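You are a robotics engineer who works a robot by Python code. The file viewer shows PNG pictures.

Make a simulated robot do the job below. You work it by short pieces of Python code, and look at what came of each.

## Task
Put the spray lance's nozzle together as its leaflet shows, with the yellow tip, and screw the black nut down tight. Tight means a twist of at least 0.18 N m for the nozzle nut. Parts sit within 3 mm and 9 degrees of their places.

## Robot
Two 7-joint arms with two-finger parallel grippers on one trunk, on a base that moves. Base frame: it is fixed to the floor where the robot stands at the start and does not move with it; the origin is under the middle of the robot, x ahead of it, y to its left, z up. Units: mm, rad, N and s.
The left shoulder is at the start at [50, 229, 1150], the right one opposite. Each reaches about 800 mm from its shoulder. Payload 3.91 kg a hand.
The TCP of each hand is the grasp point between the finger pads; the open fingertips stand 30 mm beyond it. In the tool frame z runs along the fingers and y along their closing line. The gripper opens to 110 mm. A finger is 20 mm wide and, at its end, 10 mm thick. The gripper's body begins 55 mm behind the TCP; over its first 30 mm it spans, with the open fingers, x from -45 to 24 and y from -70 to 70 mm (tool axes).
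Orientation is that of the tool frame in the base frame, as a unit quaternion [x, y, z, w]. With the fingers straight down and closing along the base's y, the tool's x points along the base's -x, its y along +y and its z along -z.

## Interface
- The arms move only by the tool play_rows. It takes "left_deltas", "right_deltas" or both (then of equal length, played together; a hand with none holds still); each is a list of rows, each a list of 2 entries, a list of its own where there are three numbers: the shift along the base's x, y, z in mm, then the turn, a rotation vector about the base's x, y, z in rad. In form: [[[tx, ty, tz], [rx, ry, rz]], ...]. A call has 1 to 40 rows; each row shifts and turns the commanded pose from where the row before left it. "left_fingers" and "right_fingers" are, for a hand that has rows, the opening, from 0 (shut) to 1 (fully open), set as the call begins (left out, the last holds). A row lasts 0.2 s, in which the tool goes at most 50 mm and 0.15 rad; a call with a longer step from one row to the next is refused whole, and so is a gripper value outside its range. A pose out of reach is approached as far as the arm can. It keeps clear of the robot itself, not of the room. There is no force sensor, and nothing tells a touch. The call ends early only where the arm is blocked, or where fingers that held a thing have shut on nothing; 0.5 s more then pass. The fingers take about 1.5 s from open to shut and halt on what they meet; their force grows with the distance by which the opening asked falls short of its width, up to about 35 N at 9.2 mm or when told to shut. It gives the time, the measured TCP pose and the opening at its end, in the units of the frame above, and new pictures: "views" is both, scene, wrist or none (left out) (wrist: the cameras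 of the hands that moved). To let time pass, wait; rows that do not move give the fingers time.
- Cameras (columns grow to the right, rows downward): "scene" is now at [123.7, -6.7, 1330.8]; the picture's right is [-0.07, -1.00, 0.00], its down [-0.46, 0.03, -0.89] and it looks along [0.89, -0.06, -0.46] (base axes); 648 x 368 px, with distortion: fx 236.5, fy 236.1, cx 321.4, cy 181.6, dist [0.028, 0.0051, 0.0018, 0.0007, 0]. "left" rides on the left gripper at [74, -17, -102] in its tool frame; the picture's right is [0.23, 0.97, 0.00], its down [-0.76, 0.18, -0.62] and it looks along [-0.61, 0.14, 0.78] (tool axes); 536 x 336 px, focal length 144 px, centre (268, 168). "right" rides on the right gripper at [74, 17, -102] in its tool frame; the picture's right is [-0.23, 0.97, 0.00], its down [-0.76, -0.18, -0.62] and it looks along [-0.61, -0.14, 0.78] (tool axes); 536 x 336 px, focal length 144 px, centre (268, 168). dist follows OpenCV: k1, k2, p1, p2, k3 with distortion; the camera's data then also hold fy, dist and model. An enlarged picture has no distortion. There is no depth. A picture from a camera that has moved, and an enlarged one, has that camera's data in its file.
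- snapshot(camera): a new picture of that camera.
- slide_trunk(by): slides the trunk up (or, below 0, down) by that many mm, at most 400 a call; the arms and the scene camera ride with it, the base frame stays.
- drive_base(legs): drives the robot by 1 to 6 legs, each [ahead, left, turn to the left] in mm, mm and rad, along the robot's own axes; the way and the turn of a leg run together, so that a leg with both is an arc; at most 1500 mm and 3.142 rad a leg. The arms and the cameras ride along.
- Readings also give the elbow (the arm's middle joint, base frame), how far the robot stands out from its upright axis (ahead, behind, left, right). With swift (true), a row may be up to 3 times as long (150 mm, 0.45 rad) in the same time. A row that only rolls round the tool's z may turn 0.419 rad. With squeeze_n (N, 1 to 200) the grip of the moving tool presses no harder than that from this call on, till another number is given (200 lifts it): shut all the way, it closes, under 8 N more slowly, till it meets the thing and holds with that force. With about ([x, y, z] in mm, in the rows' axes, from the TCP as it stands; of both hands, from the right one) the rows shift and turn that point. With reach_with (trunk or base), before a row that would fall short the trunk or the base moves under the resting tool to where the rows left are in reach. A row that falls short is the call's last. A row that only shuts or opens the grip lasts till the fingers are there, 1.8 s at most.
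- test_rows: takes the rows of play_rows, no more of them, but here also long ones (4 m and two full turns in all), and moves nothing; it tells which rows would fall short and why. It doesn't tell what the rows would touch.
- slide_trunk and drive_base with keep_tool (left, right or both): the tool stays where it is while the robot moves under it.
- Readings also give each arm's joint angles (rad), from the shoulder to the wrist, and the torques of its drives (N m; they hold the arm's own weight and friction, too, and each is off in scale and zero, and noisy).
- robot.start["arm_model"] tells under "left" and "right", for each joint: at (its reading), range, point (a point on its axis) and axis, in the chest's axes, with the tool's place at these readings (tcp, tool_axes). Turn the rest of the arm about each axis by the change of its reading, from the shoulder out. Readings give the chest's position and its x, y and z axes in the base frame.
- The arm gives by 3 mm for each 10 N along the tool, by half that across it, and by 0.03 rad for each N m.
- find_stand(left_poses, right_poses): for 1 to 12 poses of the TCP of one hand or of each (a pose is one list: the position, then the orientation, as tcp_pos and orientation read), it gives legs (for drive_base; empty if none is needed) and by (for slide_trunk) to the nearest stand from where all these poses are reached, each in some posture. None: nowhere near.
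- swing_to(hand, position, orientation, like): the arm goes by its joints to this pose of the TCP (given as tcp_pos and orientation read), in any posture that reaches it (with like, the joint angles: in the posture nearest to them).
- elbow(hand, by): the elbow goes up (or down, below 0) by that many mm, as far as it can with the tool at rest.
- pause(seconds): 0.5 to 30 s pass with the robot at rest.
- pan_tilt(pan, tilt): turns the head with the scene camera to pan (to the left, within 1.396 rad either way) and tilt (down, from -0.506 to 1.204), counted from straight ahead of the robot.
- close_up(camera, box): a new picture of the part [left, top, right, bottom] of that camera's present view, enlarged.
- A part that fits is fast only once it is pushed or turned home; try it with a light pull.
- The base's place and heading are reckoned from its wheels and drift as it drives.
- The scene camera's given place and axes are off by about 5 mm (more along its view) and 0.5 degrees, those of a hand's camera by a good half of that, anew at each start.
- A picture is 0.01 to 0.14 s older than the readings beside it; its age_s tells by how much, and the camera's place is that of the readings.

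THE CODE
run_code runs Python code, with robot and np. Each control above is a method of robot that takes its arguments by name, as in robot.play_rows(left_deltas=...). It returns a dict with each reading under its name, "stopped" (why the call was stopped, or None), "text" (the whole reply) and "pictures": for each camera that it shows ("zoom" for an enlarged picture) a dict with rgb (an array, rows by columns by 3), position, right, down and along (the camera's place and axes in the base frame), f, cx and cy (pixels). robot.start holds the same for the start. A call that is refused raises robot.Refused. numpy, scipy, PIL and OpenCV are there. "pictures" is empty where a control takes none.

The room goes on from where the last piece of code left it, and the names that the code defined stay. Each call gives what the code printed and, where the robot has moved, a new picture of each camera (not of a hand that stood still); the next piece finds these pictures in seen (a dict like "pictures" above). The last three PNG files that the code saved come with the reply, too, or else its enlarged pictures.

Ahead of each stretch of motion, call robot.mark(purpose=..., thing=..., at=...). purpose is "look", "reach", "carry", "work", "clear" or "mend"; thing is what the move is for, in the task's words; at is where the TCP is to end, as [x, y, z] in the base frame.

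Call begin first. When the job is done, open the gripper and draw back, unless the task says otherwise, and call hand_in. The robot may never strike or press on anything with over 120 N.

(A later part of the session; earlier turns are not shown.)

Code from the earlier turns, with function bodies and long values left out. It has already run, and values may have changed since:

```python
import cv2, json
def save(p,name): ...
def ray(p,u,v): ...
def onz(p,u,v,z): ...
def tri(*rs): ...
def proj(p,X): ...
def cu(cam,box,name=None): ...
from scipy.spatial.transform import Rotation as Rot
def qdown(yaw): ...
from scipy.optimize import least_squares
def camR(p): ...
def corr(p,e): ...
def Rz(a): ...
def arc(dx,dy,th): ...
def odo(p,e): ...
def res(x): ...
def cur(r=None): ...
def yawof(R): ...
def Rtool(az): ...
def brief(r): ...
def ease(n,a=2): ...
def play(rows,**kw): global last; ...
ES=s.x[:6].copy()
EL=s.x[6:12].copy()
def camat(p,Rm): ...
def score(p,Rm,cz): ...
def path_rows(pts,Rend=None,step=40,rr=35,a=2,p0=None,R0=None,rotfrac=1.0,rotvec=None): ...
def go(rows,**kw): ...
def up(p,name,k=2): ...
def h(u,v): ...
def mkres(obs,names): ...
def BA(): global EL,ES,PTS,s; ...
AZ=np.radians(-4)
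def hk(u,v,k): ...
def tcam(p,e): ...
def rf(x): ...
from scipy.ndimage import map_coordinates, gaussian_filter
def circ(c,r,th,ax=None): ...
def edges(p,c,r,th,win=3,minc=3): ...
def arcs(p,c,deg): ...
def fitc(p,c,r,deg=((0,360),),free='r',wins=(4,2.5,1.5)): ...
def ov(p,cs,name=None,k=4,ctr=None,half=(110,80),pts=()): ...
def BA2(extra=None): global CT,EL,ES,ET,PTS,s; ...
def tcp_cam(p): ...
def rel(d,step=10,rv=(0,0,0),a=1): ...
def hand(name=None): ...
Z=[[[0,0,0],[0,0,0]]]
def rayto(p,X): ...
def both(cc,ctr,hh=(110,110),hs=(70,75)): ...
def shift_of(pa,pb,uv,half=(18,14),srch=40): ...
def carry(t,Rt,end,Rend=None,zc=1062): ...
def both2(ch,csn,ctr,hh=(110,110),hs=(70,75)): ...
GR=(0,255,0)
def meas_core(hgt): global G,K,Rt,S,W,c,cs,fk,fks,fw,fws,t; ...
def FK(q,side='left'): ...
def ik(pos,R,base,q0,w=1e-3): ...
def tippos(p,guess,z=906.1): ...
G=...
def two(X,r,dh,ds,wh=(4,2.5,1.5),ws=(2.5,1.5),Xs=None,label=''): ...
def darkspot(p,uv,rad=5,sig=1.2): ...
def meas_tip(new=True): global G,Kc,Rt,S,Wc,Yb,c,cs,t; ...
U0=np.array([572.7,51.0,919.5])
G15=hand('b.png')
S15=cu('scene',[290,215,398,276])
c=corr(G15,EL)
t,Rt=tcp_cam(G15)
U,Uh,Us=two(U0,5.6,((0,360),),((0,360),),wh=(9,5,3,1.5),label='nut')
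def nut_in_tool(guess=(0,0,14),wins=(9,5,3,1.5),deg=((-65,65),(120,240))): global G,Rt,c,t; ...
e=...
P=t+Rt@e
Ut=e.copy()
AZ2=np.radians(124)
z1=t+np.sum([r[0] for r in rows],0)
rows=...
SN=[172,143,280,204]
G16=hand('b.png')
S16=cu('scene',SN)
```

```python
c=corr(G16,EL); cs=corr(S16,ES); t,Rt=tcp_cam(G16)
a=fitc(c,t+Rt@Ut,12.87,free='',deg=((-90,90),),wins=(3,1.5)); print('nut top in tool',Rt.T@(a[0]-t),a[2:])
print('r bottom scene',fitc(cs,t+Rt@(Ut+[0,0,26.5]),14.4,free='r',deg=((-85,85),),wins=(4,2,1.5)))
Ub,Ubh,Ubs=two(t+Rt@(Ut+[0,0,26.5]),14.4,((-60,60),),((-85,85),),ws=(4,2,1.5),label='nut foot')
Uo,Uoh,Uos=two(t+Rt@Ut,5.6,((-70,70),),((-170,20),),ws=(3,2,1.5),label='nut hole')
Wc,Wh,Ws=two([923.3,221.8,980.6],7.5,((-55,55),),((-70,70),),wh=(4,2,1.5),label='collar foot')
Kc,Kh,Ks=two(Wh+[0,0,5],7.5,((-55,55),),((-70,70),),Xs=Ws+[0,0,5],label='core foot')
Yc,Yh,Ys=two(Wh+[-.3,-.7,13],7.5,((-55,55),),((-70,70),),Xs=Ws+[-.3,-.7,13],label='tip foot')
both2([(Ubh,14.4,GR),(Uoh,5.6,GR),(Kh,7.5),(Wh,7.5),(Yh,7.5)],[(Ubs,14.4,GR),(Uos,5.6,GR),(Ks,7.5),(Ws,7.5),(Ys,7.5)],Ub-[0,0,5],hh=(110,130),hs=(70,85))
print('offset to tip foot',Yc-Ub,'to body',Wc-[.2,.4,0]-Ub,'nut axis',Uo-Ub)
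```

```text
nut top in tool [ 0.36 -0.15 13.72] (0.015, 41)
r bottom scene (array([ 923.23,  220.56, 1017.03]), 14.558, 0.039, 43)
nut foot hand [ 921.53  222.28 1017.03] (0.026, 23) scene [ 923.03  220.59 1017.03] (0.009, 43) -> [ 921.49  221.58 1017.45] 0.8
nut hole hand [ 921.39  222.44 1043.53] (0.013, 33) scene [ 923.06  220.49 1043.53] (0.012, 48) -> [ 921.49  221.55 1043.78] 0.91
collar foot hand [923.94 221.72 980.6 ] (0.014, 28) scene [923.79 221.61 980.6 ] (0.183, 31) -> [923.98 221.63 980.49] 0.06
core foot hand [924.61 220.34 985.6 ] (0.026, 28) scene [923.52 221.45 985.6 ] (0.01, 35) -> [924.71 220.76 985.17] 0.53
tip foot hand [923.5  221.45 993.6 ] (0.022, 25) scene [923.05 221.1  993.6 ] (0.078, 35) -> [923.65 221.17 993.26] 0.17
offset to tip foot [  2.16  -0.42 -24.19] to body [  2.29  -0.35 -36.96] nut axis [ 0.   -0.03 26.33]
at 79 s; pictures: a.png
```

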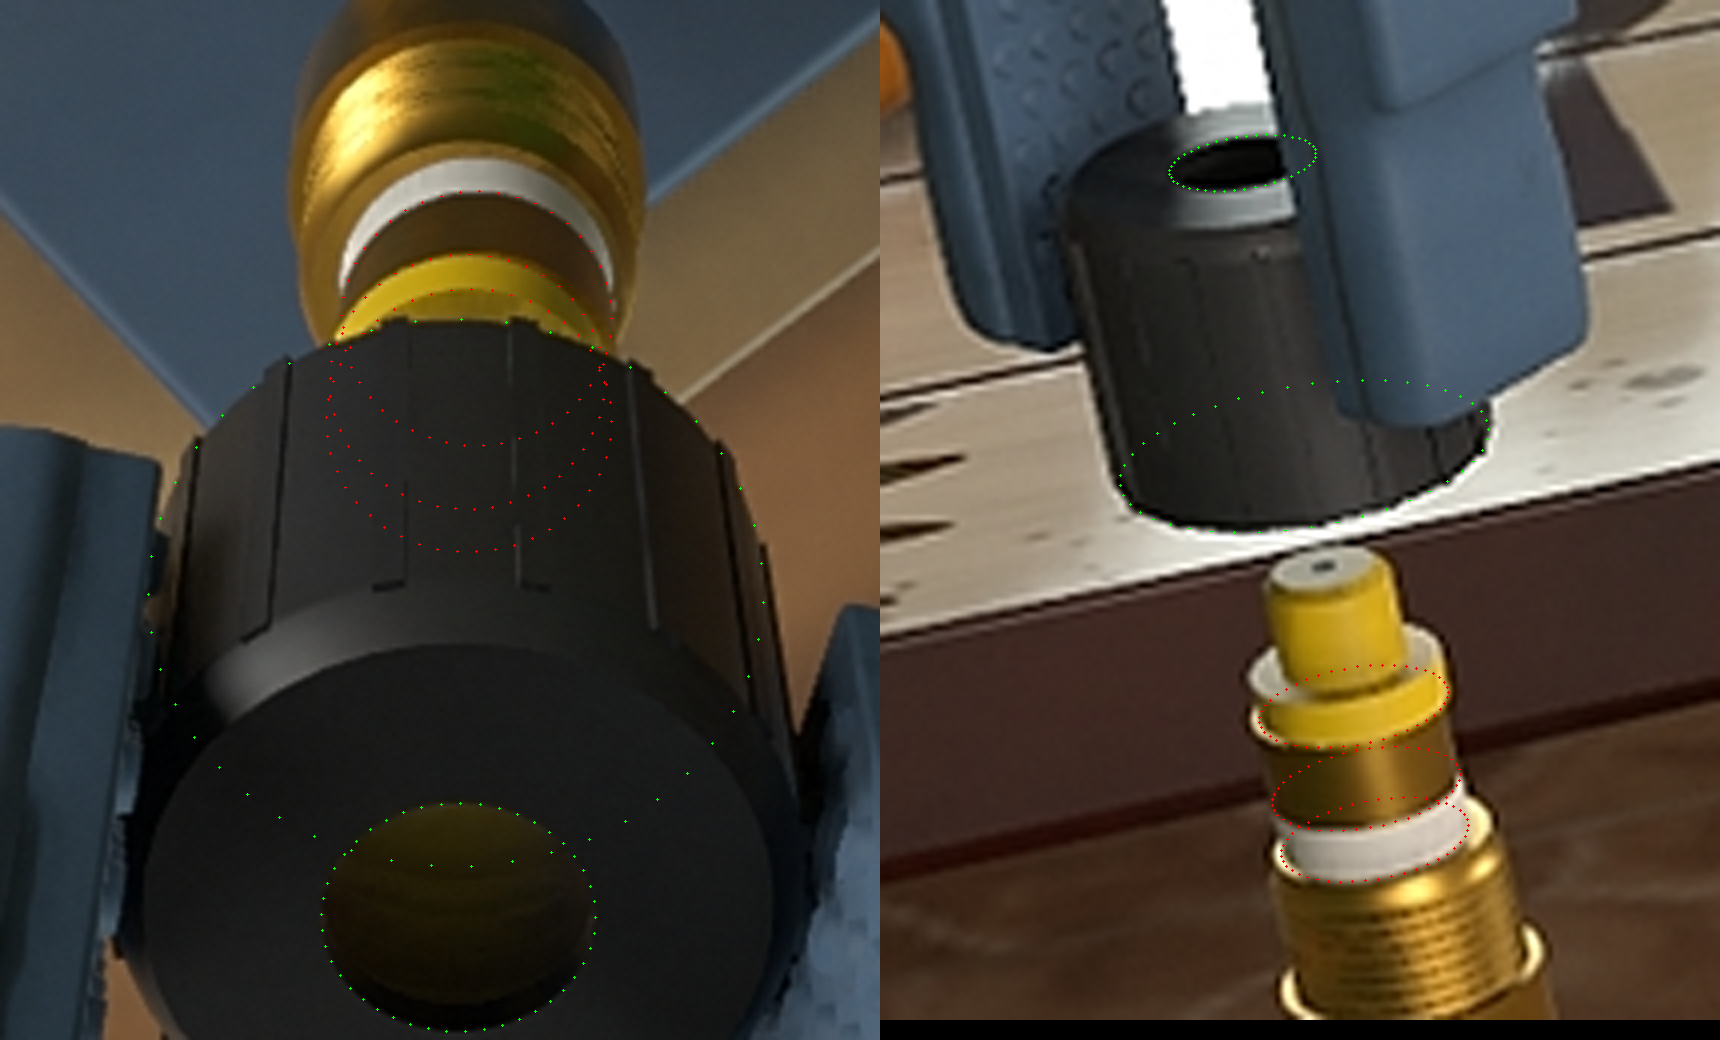

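```python
dc=np.array([np.cos(AZ2+0.23),np.sin(AZ2+0.23),0]); Ws0=Ws.copy()
Wc,Wh,Ws=two(Wh+2.0*dc,7.5,((-55,55),),((-70,70),),wh=(3,2,1.5),Xs=Ws0,label='collar foot')
Kc,Kh,Ks=two(Wh+[0,0,5],7.5,((-55,55),),((-70,70),),wh=(3,2,1.5),Xs=Ws+[0,0,5],label='core foot')
Yc,Yh,Ys=two(Wh+[-.3,-.7,13],7.5,((-55,55),),((-70,70),),wh=(3,2,1.5),Xs=Ws+[-.3,-.7,13],label='tip foot')
both2([(Ubh,14.4,GR),(Uoh,5.6,GR),(Kh,7.5),(Wh,7.5),(Yh,7.5)],[(Ubs,14.4,GR),(Uos,5.6,GR),(Ks,7.5),(Ws,7.5),(Ys,7.5)],Ub-[0,0,5],hh=(110,130),hs=(70,85))
print('offset to tip foot',Yc-Ub,'to body',Wc-[.2,.4,0]-Ub,'nut axis',Uo-Ub)
```

```text
collar foot hand [922.56 222.97 980.6 ] (0.009, 28) scene [923.79 221.63 980.6 ] (0.084, 31) -> [922.45 222.45 981.1 ] 0.64
core foot hand [922.44 223.07 985.6 ] (0.014, 28) scene [923.54 221.43 985.6 ] (0.01, 35) -> [922.4  222.36 985.95] 0.78
tip foot hand [922.12 222.62 993.6 ] (0.018, 27) scene [923.06 221.07 993.6 ] (0.046, 35) -> [922.11 221.92 993.84] 0.74
offset to tip foot [  0.62   0.34 -23.6 ] to body [  0.76   0.47 -36.35] nut axis [ 0.   -0.03 26.33]
at 79 s; pictures: a.png
```

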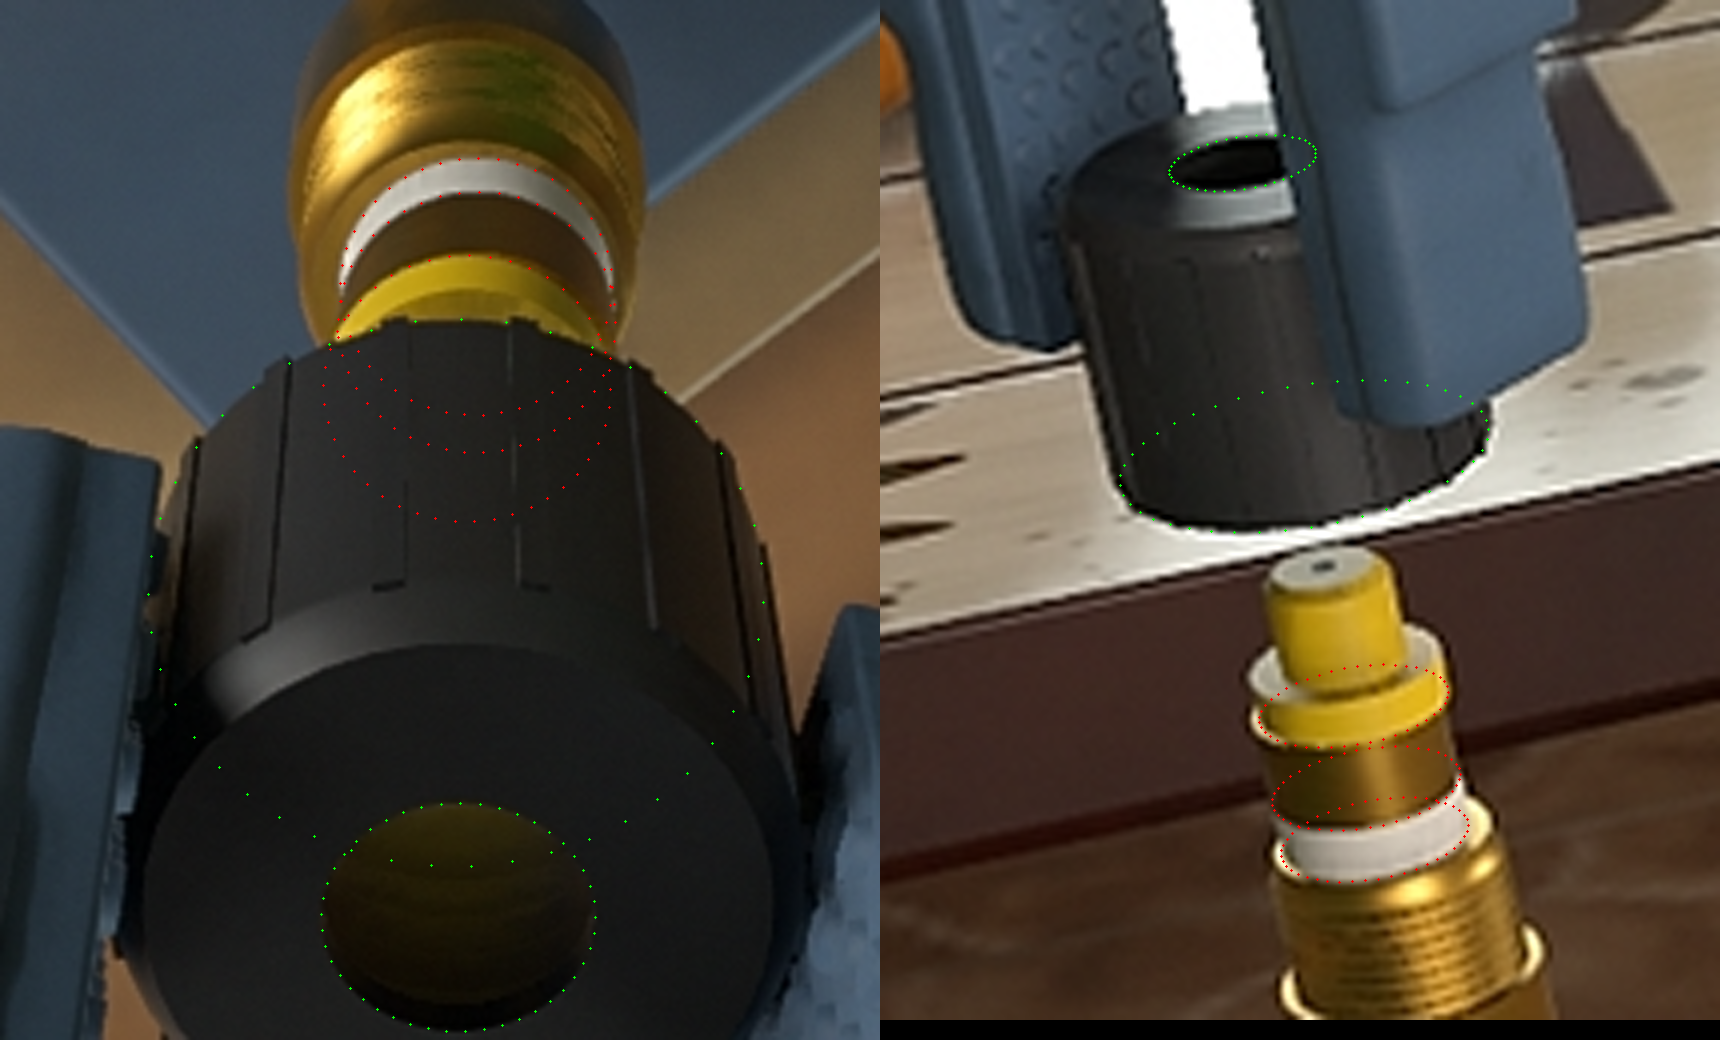

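```python
LB=[195,50,284.3,106]; B16=cu('left',LB); c16=c; Wh16=Wh.copy(); Wc16=Wc.copy(); Ubt=Rt.T@(Ubh-t); Uot=Rt.T@(Uoh-t); dS=Ubs-Ubh
play([[[0.4,0.2,-1.5],[0,0,0]],[[0.3,0.2,-3],[0,0,0]]]+[[[0,0,-d],[0,0,0]] for d in (4,4,3.5,2)])
def meas_nut():
    global G,S,c,cs,t,Rt,Ub,Ubh,Ubs,Uo,Uoh,Uos
    G=hand(); S=cu('scene',SN); c=corr(G,EL); cs=corr(S,ES); t,Rt=tcp_cam(G)
    Uo,Uoh,Uos=two(t+Rt@Uot,5.6,((-70,70),),((-170,20),),wh=(2,1.5),ws=(4,2,1.5),Xs=t+Rt@Uot+dS,label='nut hole')
    Ub,Ubh,Ubs=two(t+Rt@Ubt,14.4,((-60,60),),((-85,85),),wh=(2,1.5),ws=(2,1.5),Xs=Uos-[0,0,26.5],label='nut foot')
    print('in tool',Rt.T@(Uoh-t),Rt.T@(Ubh-t))
meas_nut()
Wc,Wh,Ws=two(Wh16,7.5,((-40,40),),((-70,70),),wh=(5,3,1.5),Xs=Ws0,label='collar foot')
both2([(Ubh,14.4,GR),(Uoh,5.6,GR),(Wh,7.5)],[(Ubs,14.4,GR),(Uos,5.6,GR),(Ws,7.5)],Ub-[0,0,0],hh=(110,130),hs=(70,85))
print('to body',Wc-[.2,.4,0]-Ub,'nut axis',Uo-Ub); B17=cu('left',LB); up(B17,'b.png')
```

```text
t 80.7 stopped None tcp [ 923.   223.2 1039.2] az 124.1 z-axis [-0.0026, 0.0036, -1.0] w 28.3
  q [0.239, 1.991, -0.934, 0.833, -0.817, 1.417, 2.712] tau [2.2, 16.86, 2.92, -3.88, 0.04, 0.0, 0.02] elbow [659.7, 363.6, 1260.9] chest [144.2, 414.6, 1151.4]
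   {"left joints allow a turn about the tool's z of": [5.76, -0.349]}
tcp by camera [ 924.67  222.86 1041.49] z-axis [-0.0001, 0.0044, -1.0]
nut hole hand [ 924.32  223.16 1027.77] (0.023, 35) scene [ 928.49  220.22 1027.77] (0.377, 34) -> [ 924.06  222.19 1029.05] 1.42
nut foot hand [ 924.5   222.98 1001.28] (0.014, 24) scene [ 926.4   220.65 1001.27] (0.161, 10) -> [ 924.48  221.98 1001.77] 1.11
in tool [ 0.39 -0.16 13.72] [ 0.05 -0.18 40.22]
collar foot hand [922.48 222.84 980.6 ] (0.042, 9) scene [923.69 221.63 980.6 ] (0.17, 31) -> [922.38 222.39 981.07] 0.58
to body [ -2.3    0.01 -20.7 ] nut axis [-0.42  0.21 27.28]
at 81 s; pictures: scene, left, a.png, b.png
```

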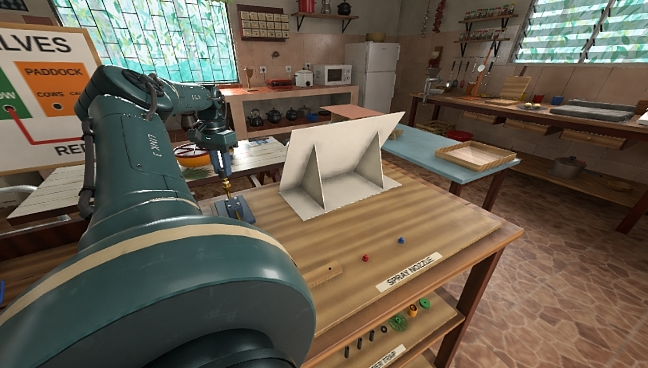

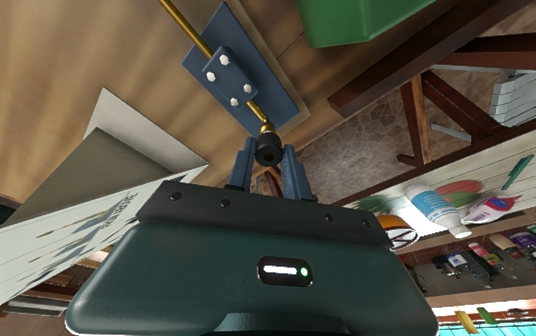

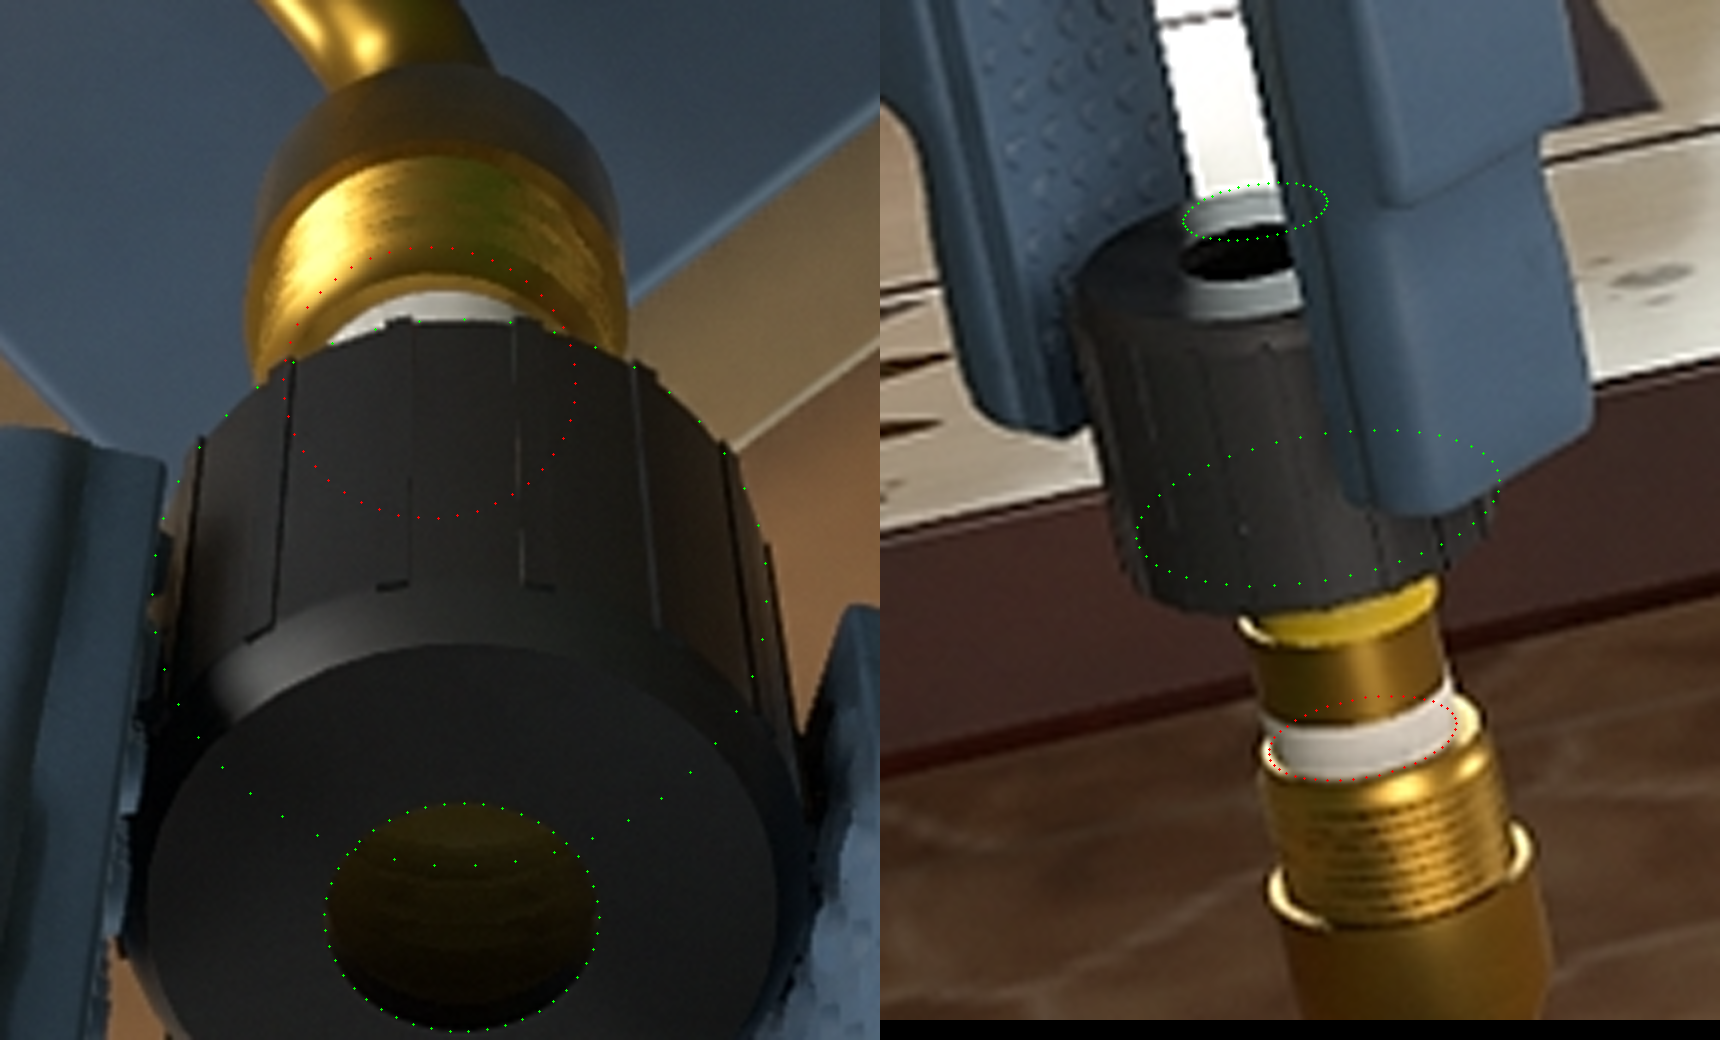

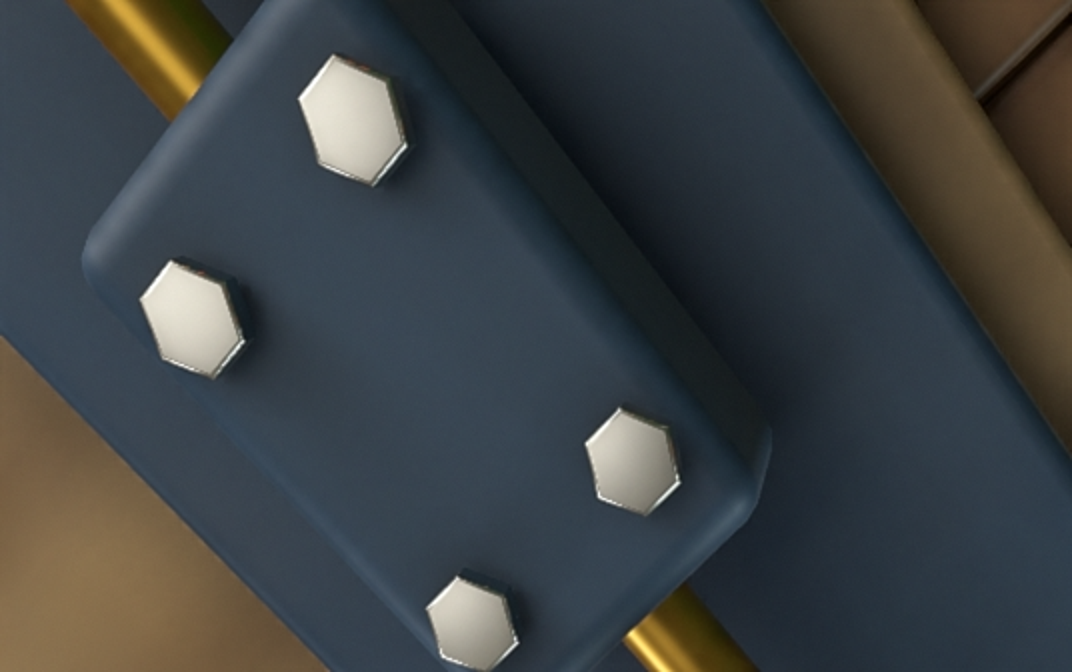

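```python
def coarse(p,X,r,deg,chan=(0,0,1),sign=1,rng=4.,st=0.25):
    """centre at the same z that maximises sign*(inside-outside) along the arc"""
    im=gaussian_filter(p['rgb'].astype(float)@np.array(chan,float),0.8); th=arcs(p,X,deg); best=None
    px=np.linalg.norm(np.array(X)-p['position'])/p['f']
    for dx in np.arange(-rng,rng+.01,st):
        for dy in np.arange(-rng,rng+.01,st):
            C=np.array(X)+[dx,dy,0]; uv=proj(p,circ(C,r,th)); tt=proj(p,circ(C,r,th+.01))-uv; n=np.stack([tt[:,1],-tt[:,0]],1); n/=np.linalg.norm(n,axis=1,keepdims=True)
            n*=np.sign(np.sum(n*(uv-proj(p,C)),1))[:,None]
            v=sign*np.mean(map_coordinates(im,(uv-1.3*n).T[::-1],order=1)-map_coordinates(im,(uv+1.3*n).T[::-1],order=1))
            if best is None or v>best[0]: best=(v,C)
    return best[1]
def meas_nut(new=True):
    global G,S,c,cs,t,Rt,Ub,Ubh,Ubs,Uo,Uoh,Uos
    if new: G=hand(); S=cu('scene',SN)
    c=corr(G,EL); cs=corr(S,ES); t,Rt=tcp_cam(G)
    g=coarse(cs,t+Rt@Uot,5.6,((-170,20),),(1,1,1),-1,8,0.5)
    Uo,Uoh,Uos=two(t+Rt@Uot,5.6,((-70,70),),((-170,20),),wh=(2,1.5),ws=(1.5,1.5),Xs=g,label='nut hole')
    Ubh=fitc(c,t+Rt@Ubt,14.4,free='',deg=((-60,60),),wins=(2,1.5))[0]; Ub=Uo-[0,0,26.4]; Ubs=Uos-[0,0,26.4]
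    print('in tool',Rt.T@(Uoh-t),Rt.T@(Ubh-t))
meas_nut(False)
Wc,Wh,Ws=two(coarse(c,Wh16,7.5,((-30,30),)),7.5,((-30,30),),((-70,70),),wh=(1.5,1.5),Xs=Ws0,label='collar foot')
both2([(Ubh,14.4,GR),(Uoh,5.6,GR),(Wh,7.5)],[(Ubs,14.4,GR),(Uos,5.6,GR),(Ws,7.5)],Ub,hh=(110,130),hs=(70,85))
print('to body',Wc-[.2,.4,0]-Ub)
def bolts(p):
    cc_=corr(p,EL); m=(p['rgb'].min(2)>125).astype(np.uint8); m=cv2.morphologyEx(m,cv2.MORPH_OPEN,np.ones((5,5),np.uint8))
    n,lab,st,cen=cv2.connectedComponentsWithStats(m)
    return sorted([onz(cc_,*cen[i],948.5) for i in range(1,n) if st[i,4]>600 and st[i,1]>0 and st[i,1]+st[i,3]<336],key=lambda a:a[0]+0.3*a[1])
print('bolts before',np.array(bolts(B16))-Wh16); print('now',np.array(bolts(B17))-Wh)
```

```text
nut hole hand [ 924.32  223.16 1027.77] (0.023, 35) scene [ 920.47  222.41 1027.77] (0.063, 48) -> [ 925.54  221.83 1025.44] 0.24
in tool [ 0.39 -0.16 13.72] [ 0.05 -0.18 40.22]
collar foot hand [924.68 221.81 980.6 ] (0.014, 15) scene [923.69 221.63 980.6 ] (0.17, 31) -> [924.92 221.51 979.96] 0.07
to body [ -0.82  -0.72 -19.09]
bolts before [[-88.45  -7.26 -32.1 ]
 [-87.03  16.53 -32.1 ]
 [-53.39  -9.46 -32.1 ]
 [-52.31  14.04 -32.1 ]]
now [[-89.    -7.42 -32.1 ]
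 [-87.61  16.54 -32.1 ]
 [-53.54  -9.58 -32.1 ]
 [-52.43  14.18 -32.1 ]]
at 81 s; pictures: a.png
```

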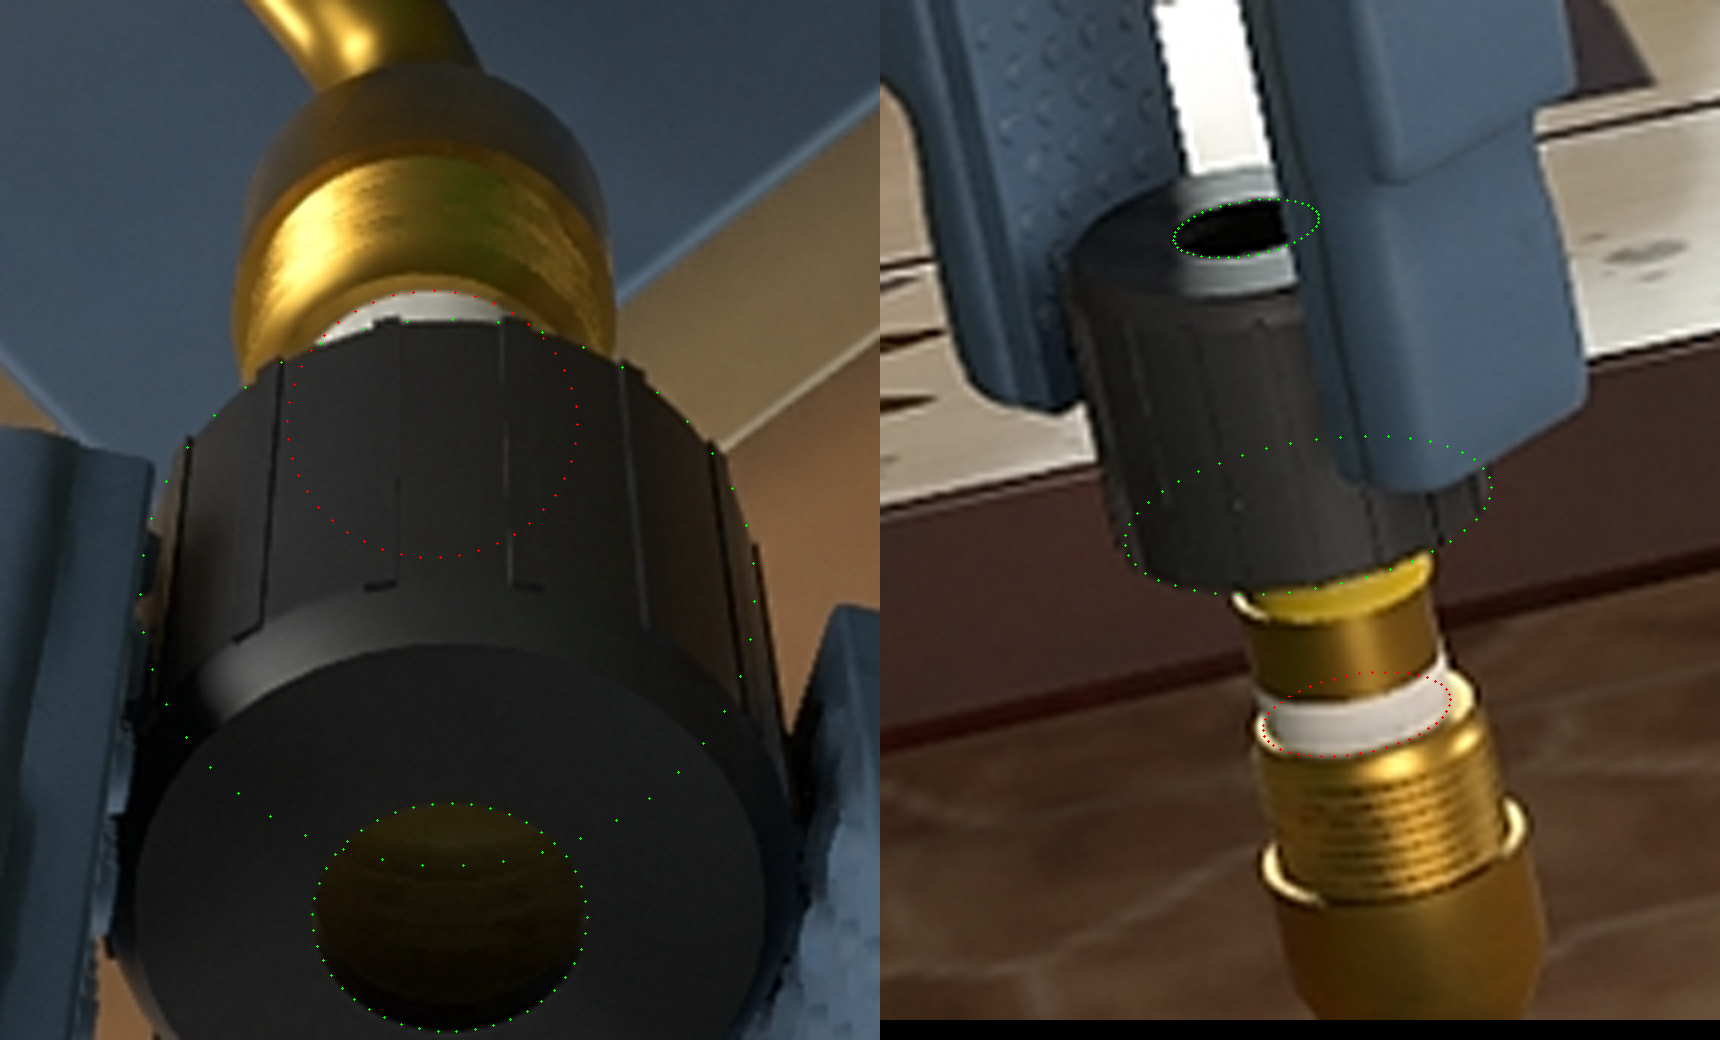

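```python
L16=np.array(bolts(B16)); t16,Rt16=tcp_cam(G16); Uoh16=t16+Rt16@Uot
cs16=corr(S16,ES); Uos16=fitc(cs16,[923.06,220.49,1043.53],5.6,free='',deg=((-170,20),),wins=(1.5,1.5))[0]
OFF16=np.array([0.76,0.47,-36.35])
def bolt_uv(p):
    m=(p['rgb'].min(2)>125).astype(np.uint8); m=cv2.morphologyEx(m,cv2.MORPH_OPEN,np.ones((5,5),np.uint8)); n,lab,st,cen=cv2.connectedComponentsWithStats(m)
    return [cen[i] for i in range(1,n) if 600<st[i,4]<5000 and st[i,1]>0 and st[i,1]+st[i,3]<336 and st[i,0]>0]
def track(B):
    cb=corr(B,EL); U=bolt_uv(B); idx=[np.argmin(np.linalg.norm(proj(cb,L16)-u,axis=1)) for u in U]; us=proj(cs,Uos)
    def f(x):
        q=odo(dict(cb,position=cb['position']-t),[0,0,x[3]]); q['position']=q['position']+t+x[:3]
        return np.concatenate([(proj(q,L16[idx])-U).ravel()/0.7,(proj(cs,Uoh+x[:3]+Uos16-Uoh16)-us)/0.2,[x[3]/0.002]])
    s=least_squares(f,np.zeros(4),x_scale=[1,1,1,.002]); off=OFF16-(Uoh+s.x[:3]-Uoh16); print(len(U),'bolts; shift',s.x.round(3).tolist(),'cost',round(s.cost,1),'offset to body',off); return off
track(B17)
play([[[-0.5,-0.35,-0.7],[0,0,0]],[[-0.4,-0.25,-1.5],[0,0,0]]]+[[[0,0,-d],[0,0,0]] for d in (3,3.5,3.5,2.3,1.5)])
meas_nut(); B18=cu('left',[190,58,279.3,114]); off=track(B18)
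both2([(Ubh,14.4,GR),(Uoh,5.6,GR)],[(Ubs,14.4,GR),(Uos,5.6,GR)],Ub+[0,0,5],hh=(110,130),hs=(70,85))
```

```text
4 bolts; shift [-1.886, 0.693, -1.61, -0.001] cost 1.1 offset to body [ -0.29  -0.94 -18.98]
t 82.4 stopped None tcp [ 920.3  222.6 1022.9] az 124.1 z-axis [-0.0026, 0.0036, -1.0] w 28.3
  q [0.26, 1.983, -0.977, 0.873, -0.812, 1.37, 2.724] tau [1.16, 16.38, 3.32, -4.21, -0.08, 0.02, 0.03] elbow [659.7, 365.9, 1260.1] chest [144.2, 414.5, 1151.4]
   {"left joints allow a turn about the tool's z of": [5.76, -0.349]}
tcp by camera [ 922.06  221.87 1023.27] z-axis [-0.0013, 0.0033, -1.0001]
nut hole hand [ 921.72  222.1  1009.55] (0.006, 34) scene [ 920.26  222.09 1009.55] (0.035, 45) -> [ 922.12  221.76 1008.7 ] 0.05
in tool [ 0.34 -0.17 13.72] [ 0.06 -0.16 40.22]
3 bolts; shift [-1.611, 1.72, -0.703, 0.0] cost 0.7 offset to body [ 2.04 -0.9  -1.67]
at 82 s; pictures: scene, left, a.png
```

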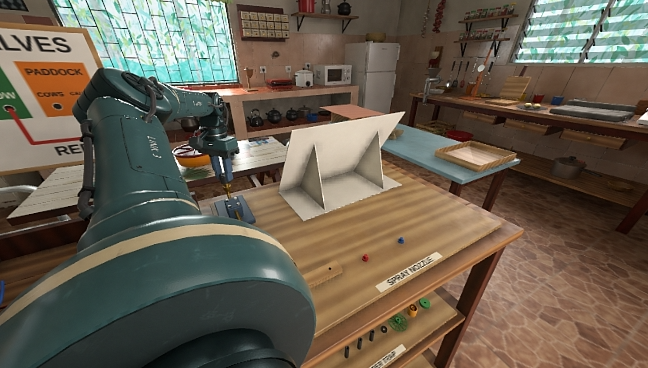

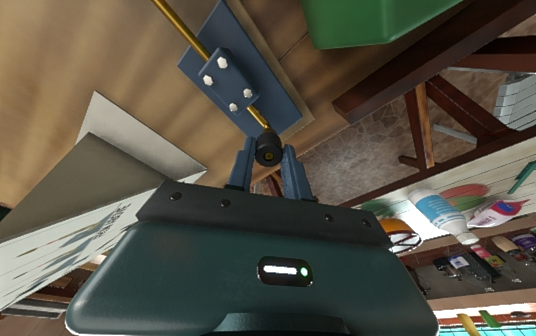

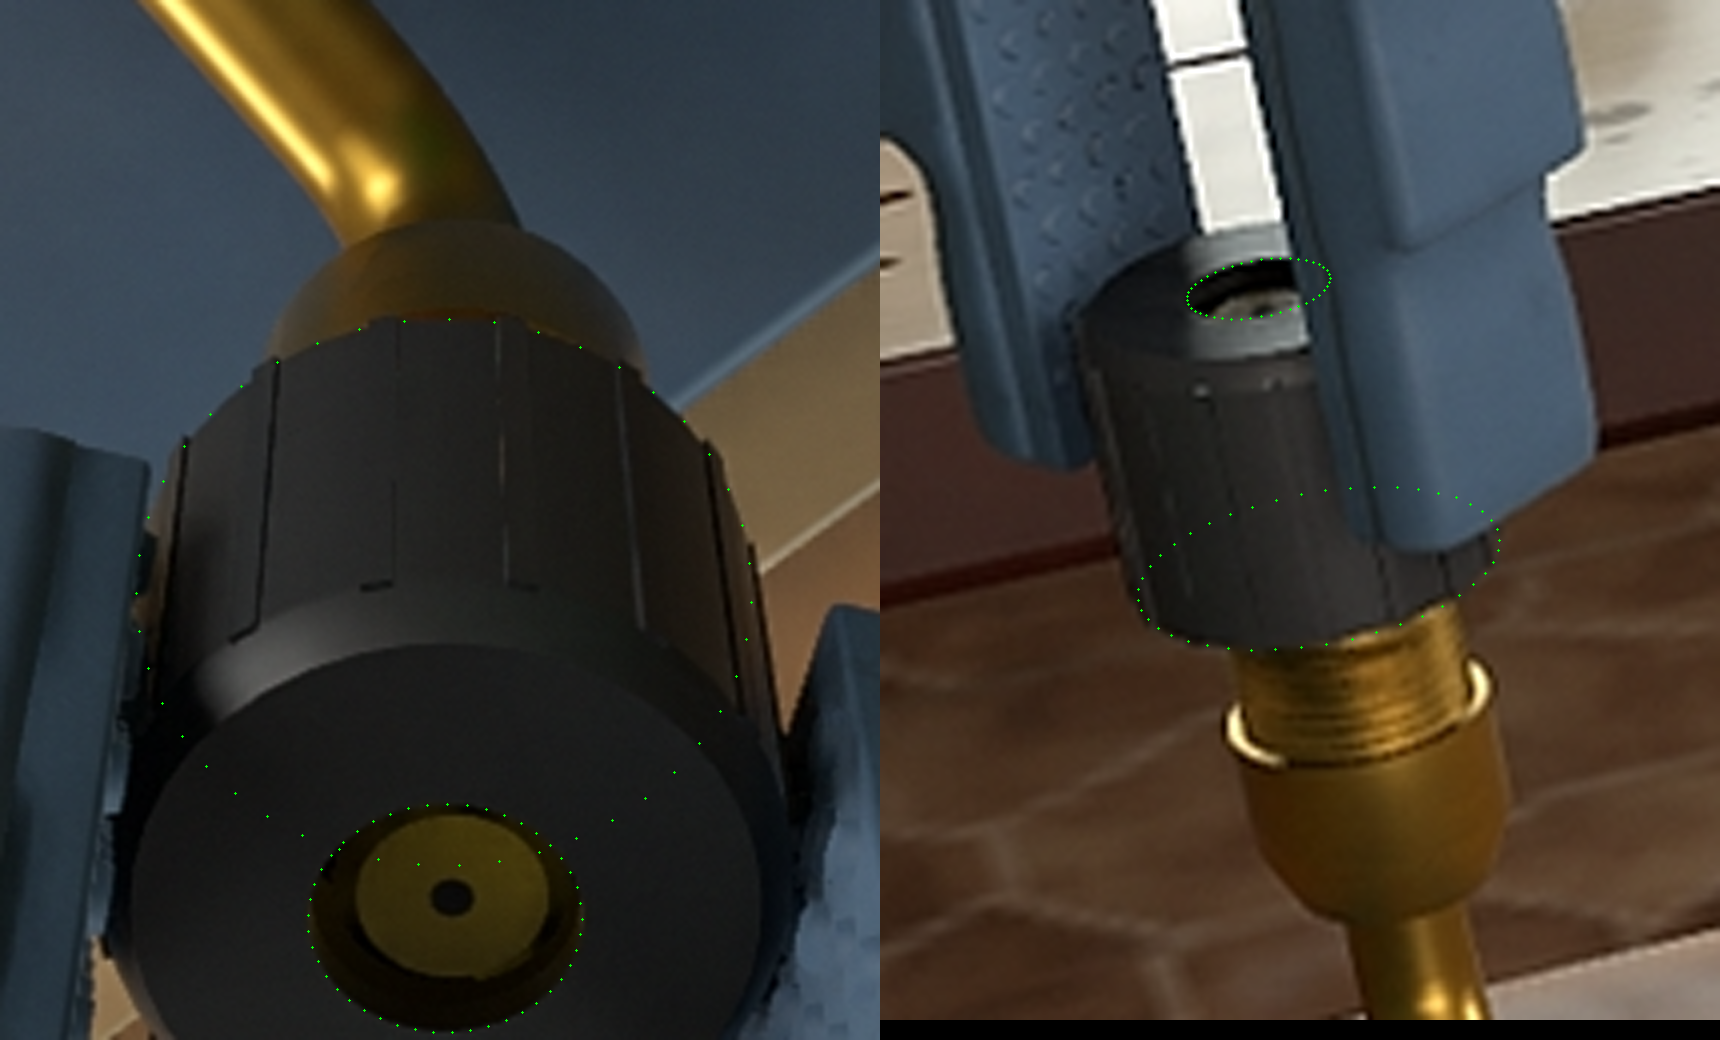

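```python
def unov(p,ctr,half,k,uv):
    cc_=proj(p,ctr); H_,W_=p['rgb'].shape[:2]; x0=int(np.clip(cc_[0]-half[0],0,W_-2*half[0])); y0=int(np.clip(cc_[1]-half[1],0,H_-2*half[1])); return hk(*uv,k)+[x0,y0]
uh=darkspot(G,unov(c,Ub+[0,0,5],(110,130),4,(452,898)),2,3); us=darkspot(S,unov(cs,Ub+[0,0,5],(70,85),6,(1261-880,309)),1,0.9)
us16=darkspot(S16,h(621,385),1.5,0.9); print(us,us16)
O,e=tri(ray(c,*uh),ray(cs,*us)); print(O,e,'orifice - hole',O-Uo)
# the body's lower outline, before and now
g16=fitc(c16,coarse(c16,Wh16-[.2,.4,24],11,((-50,50),),(1,0,-1),1,3),11,free='',deg=((-70,-35),(25,70)),wins=(2,1.5)); 
g=fitc(c,coarse(c,g16[0],11,((-55,-30),(20,55)),(1,0,-1),1,4),11,free='',deg=((-55,-35),(25,55)),wins=(2,1.5)); print(g16,g,Wh16)
Wc2,e=tri(rayto(c,Wh16+g[0]-g16[0]),rayto(cs,Ws0)); print('to body',Wc2-[.2,.4,0]-Ub,e)
ov(c16,[(g16[0],11)],'a.png');ov(c,[(g[0],11)],'b.png'); up(B18,'c.png')
```

```text
[308.28 193.28] [309.65 191.95]
[ 922.58  221.74 1006.41] [0.04, 0.04] orifice - hole [ 0.46 -0.02 -2.29]
(array([925.7 , 219.54, 956.6 ]), 11.0, 0.013, 20) (array([924.64, 220.09, 956.6 ]), 11.0, 0.064, 13) [922.56 222.97 980.6 ]
to body [-1.03  0.71 -0.78] [0.93, 0.93]
at 82 s; pictures: a.png, b.png, c.png
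```

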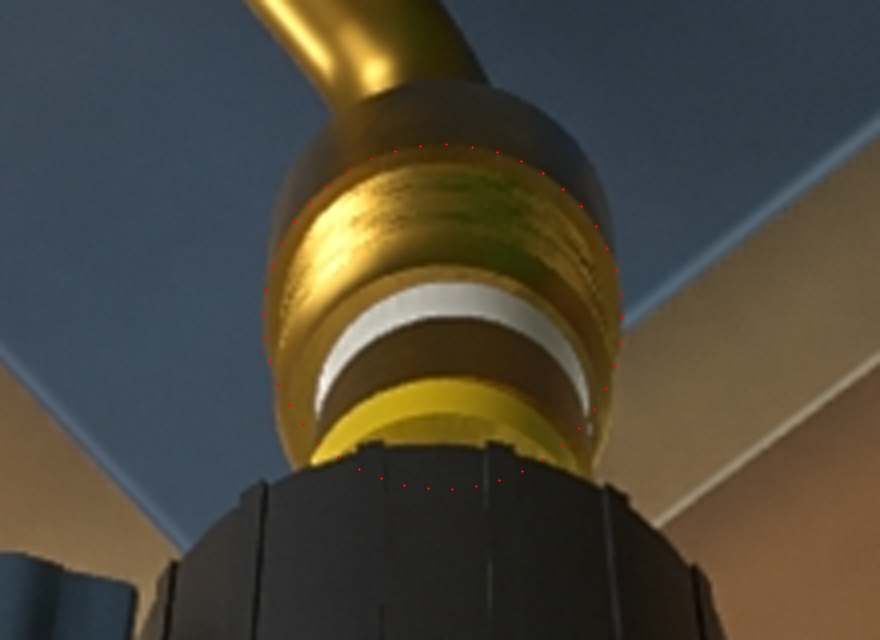

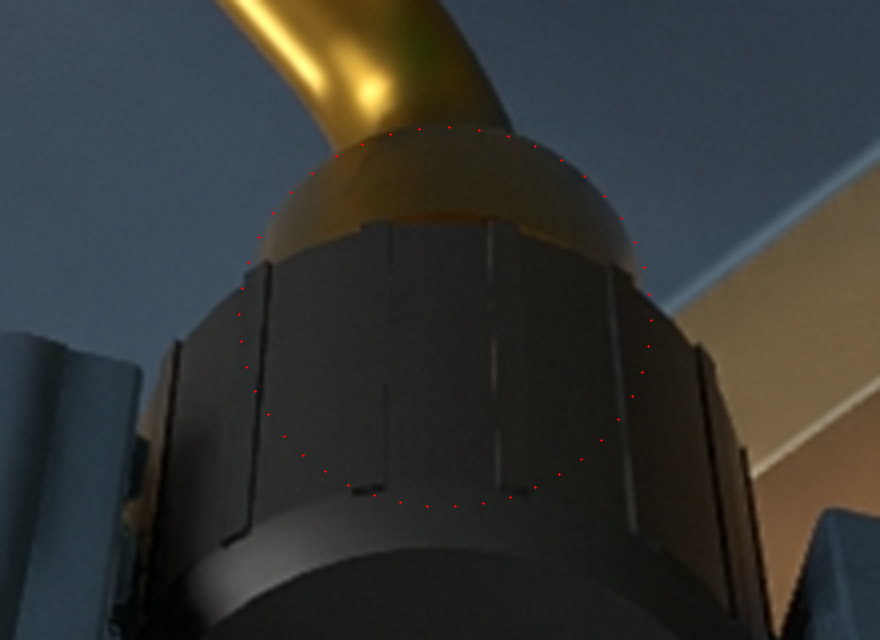

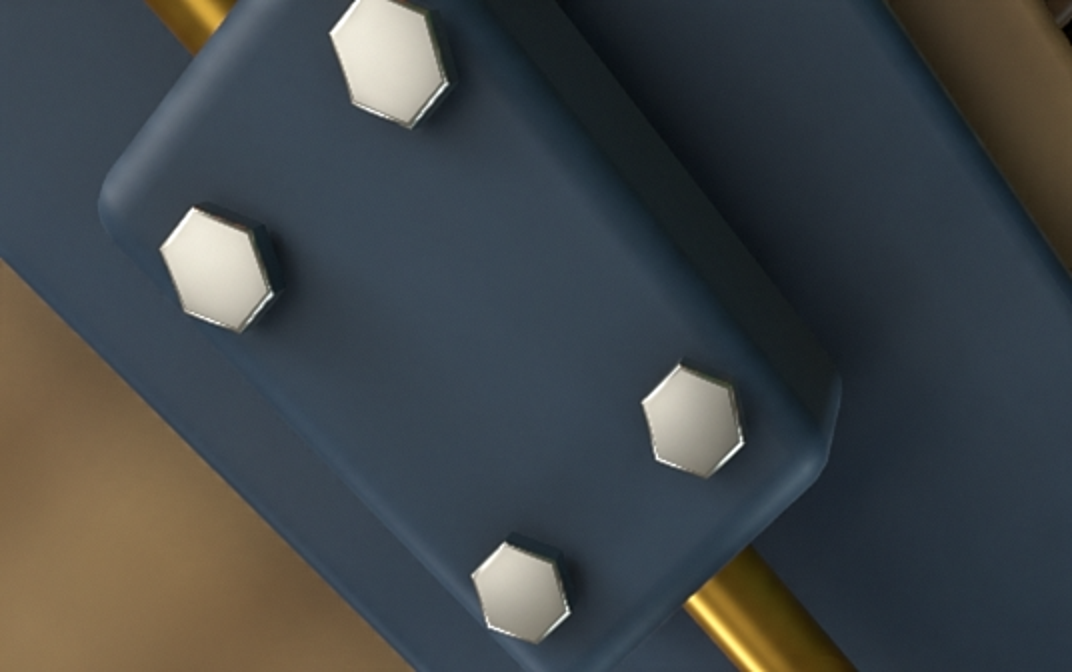

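```python
g16=fitc(c16,g16[0]+4.1*dc,11,free='',deg=((-55,-35),(25,55)),wins=(3,2,1.5)); print(g16)
Wc2,e=tri(rayto(c,Wh16+g[0]-g16[0]),rayto(cs,Ws0)); print('to body',Wc2-[.2,.4,0]-Ub,e)
ov(c16,[(g16[0],11)],'a.png'); print(shift_of(S16,S,h(757,669)),h(757,669))
```

```text
(array([923.05, 221.93, 956.6 ]), 11.0, 0.087, 13)
to body [ 1.83 -0.82 -1.8 ] [0.23, 0.23]
(array([378.25, 334.25]), 0.996) (378.25, 334.25)
at 82 s; pictures: a.png
```

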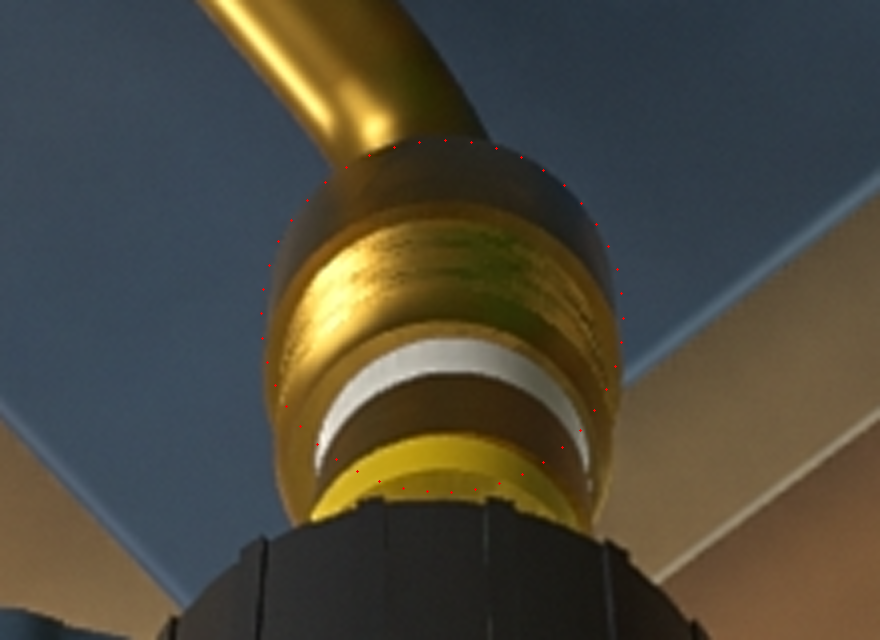

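```python
def meas_body():
    global g
    meas_nut(); B=cu('left',[190,55,279.3,111]); off=track(B)
    pred=g16[0]+(Uoh-Uoh16)-(OFF16-off); o,d=rayto(c,pred); pred=o+d*(956.6-o[2])/d[2]
    g=fitc(c,pred,11,free='',deg=((-48,-28),(25,48)),wins=(3,2,1.5))
    Wc2,e=tri(rayto(c,Wh16+g[0]-g16[0]),rayto(cs,Ws0)); print('to body by outline',Wc2-[.2,.4,0]-Ub,e,g[2:])
    both2([(Ubh,14.4,GR),(Uoh,5.6,GR),(g[0],11)],[(Ubs,14.4,GR),(Uos,5.6,GR)],Ub+[0,0,5],hh=(110,130),hs=(70,85))
play([[[1.5,-0.75,-0.3],[0,0,0]]])
meas_body()
```

```text
t 83.0 stopped None tcp [ 921.4  221.3 1020.9] az 124.1 z-axis [-0.0026, 0.0036, -1.0] w 28.3
  q [0.251, 1.976, -0.967, 0.859, -0.815, 1.375, 2.723] tau [1.17, 16.83, 3.24, -4.26, -0.07, 0.12, -0.03] elbow [663.4, 364.1, 1256.8] chest [144.2, 414.6, 1151.4]
   {"left joints allow a turn about the tool's z of": [5.76, -0.349]}
tcp by camera [ 922.02  221.55 1022.42] z-axis [-0.0008, 0.0051, -1.0]
nut hole hand [ 921.66  221.84 1008.7 ] (0.034, 31) scene [ 922.54  220.64 1008.7 ] (0.218, 31) -> [ 921.77  221.26 1008.79] 0.57
in tool [ 0.38 -0.17 13.72] [ 0.06 -0.19 40.22]
4 bolts; shift [-0.197, 0.811, -0.235, -0.003] cost 7.7 offset to body [ 0.68  0.26 -1.29]
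to body by outline [ 0.48  0.28 -1.18] [0.14, 0.14] (0.049, 11)
at 83 s; pictures: scene, a.png
```

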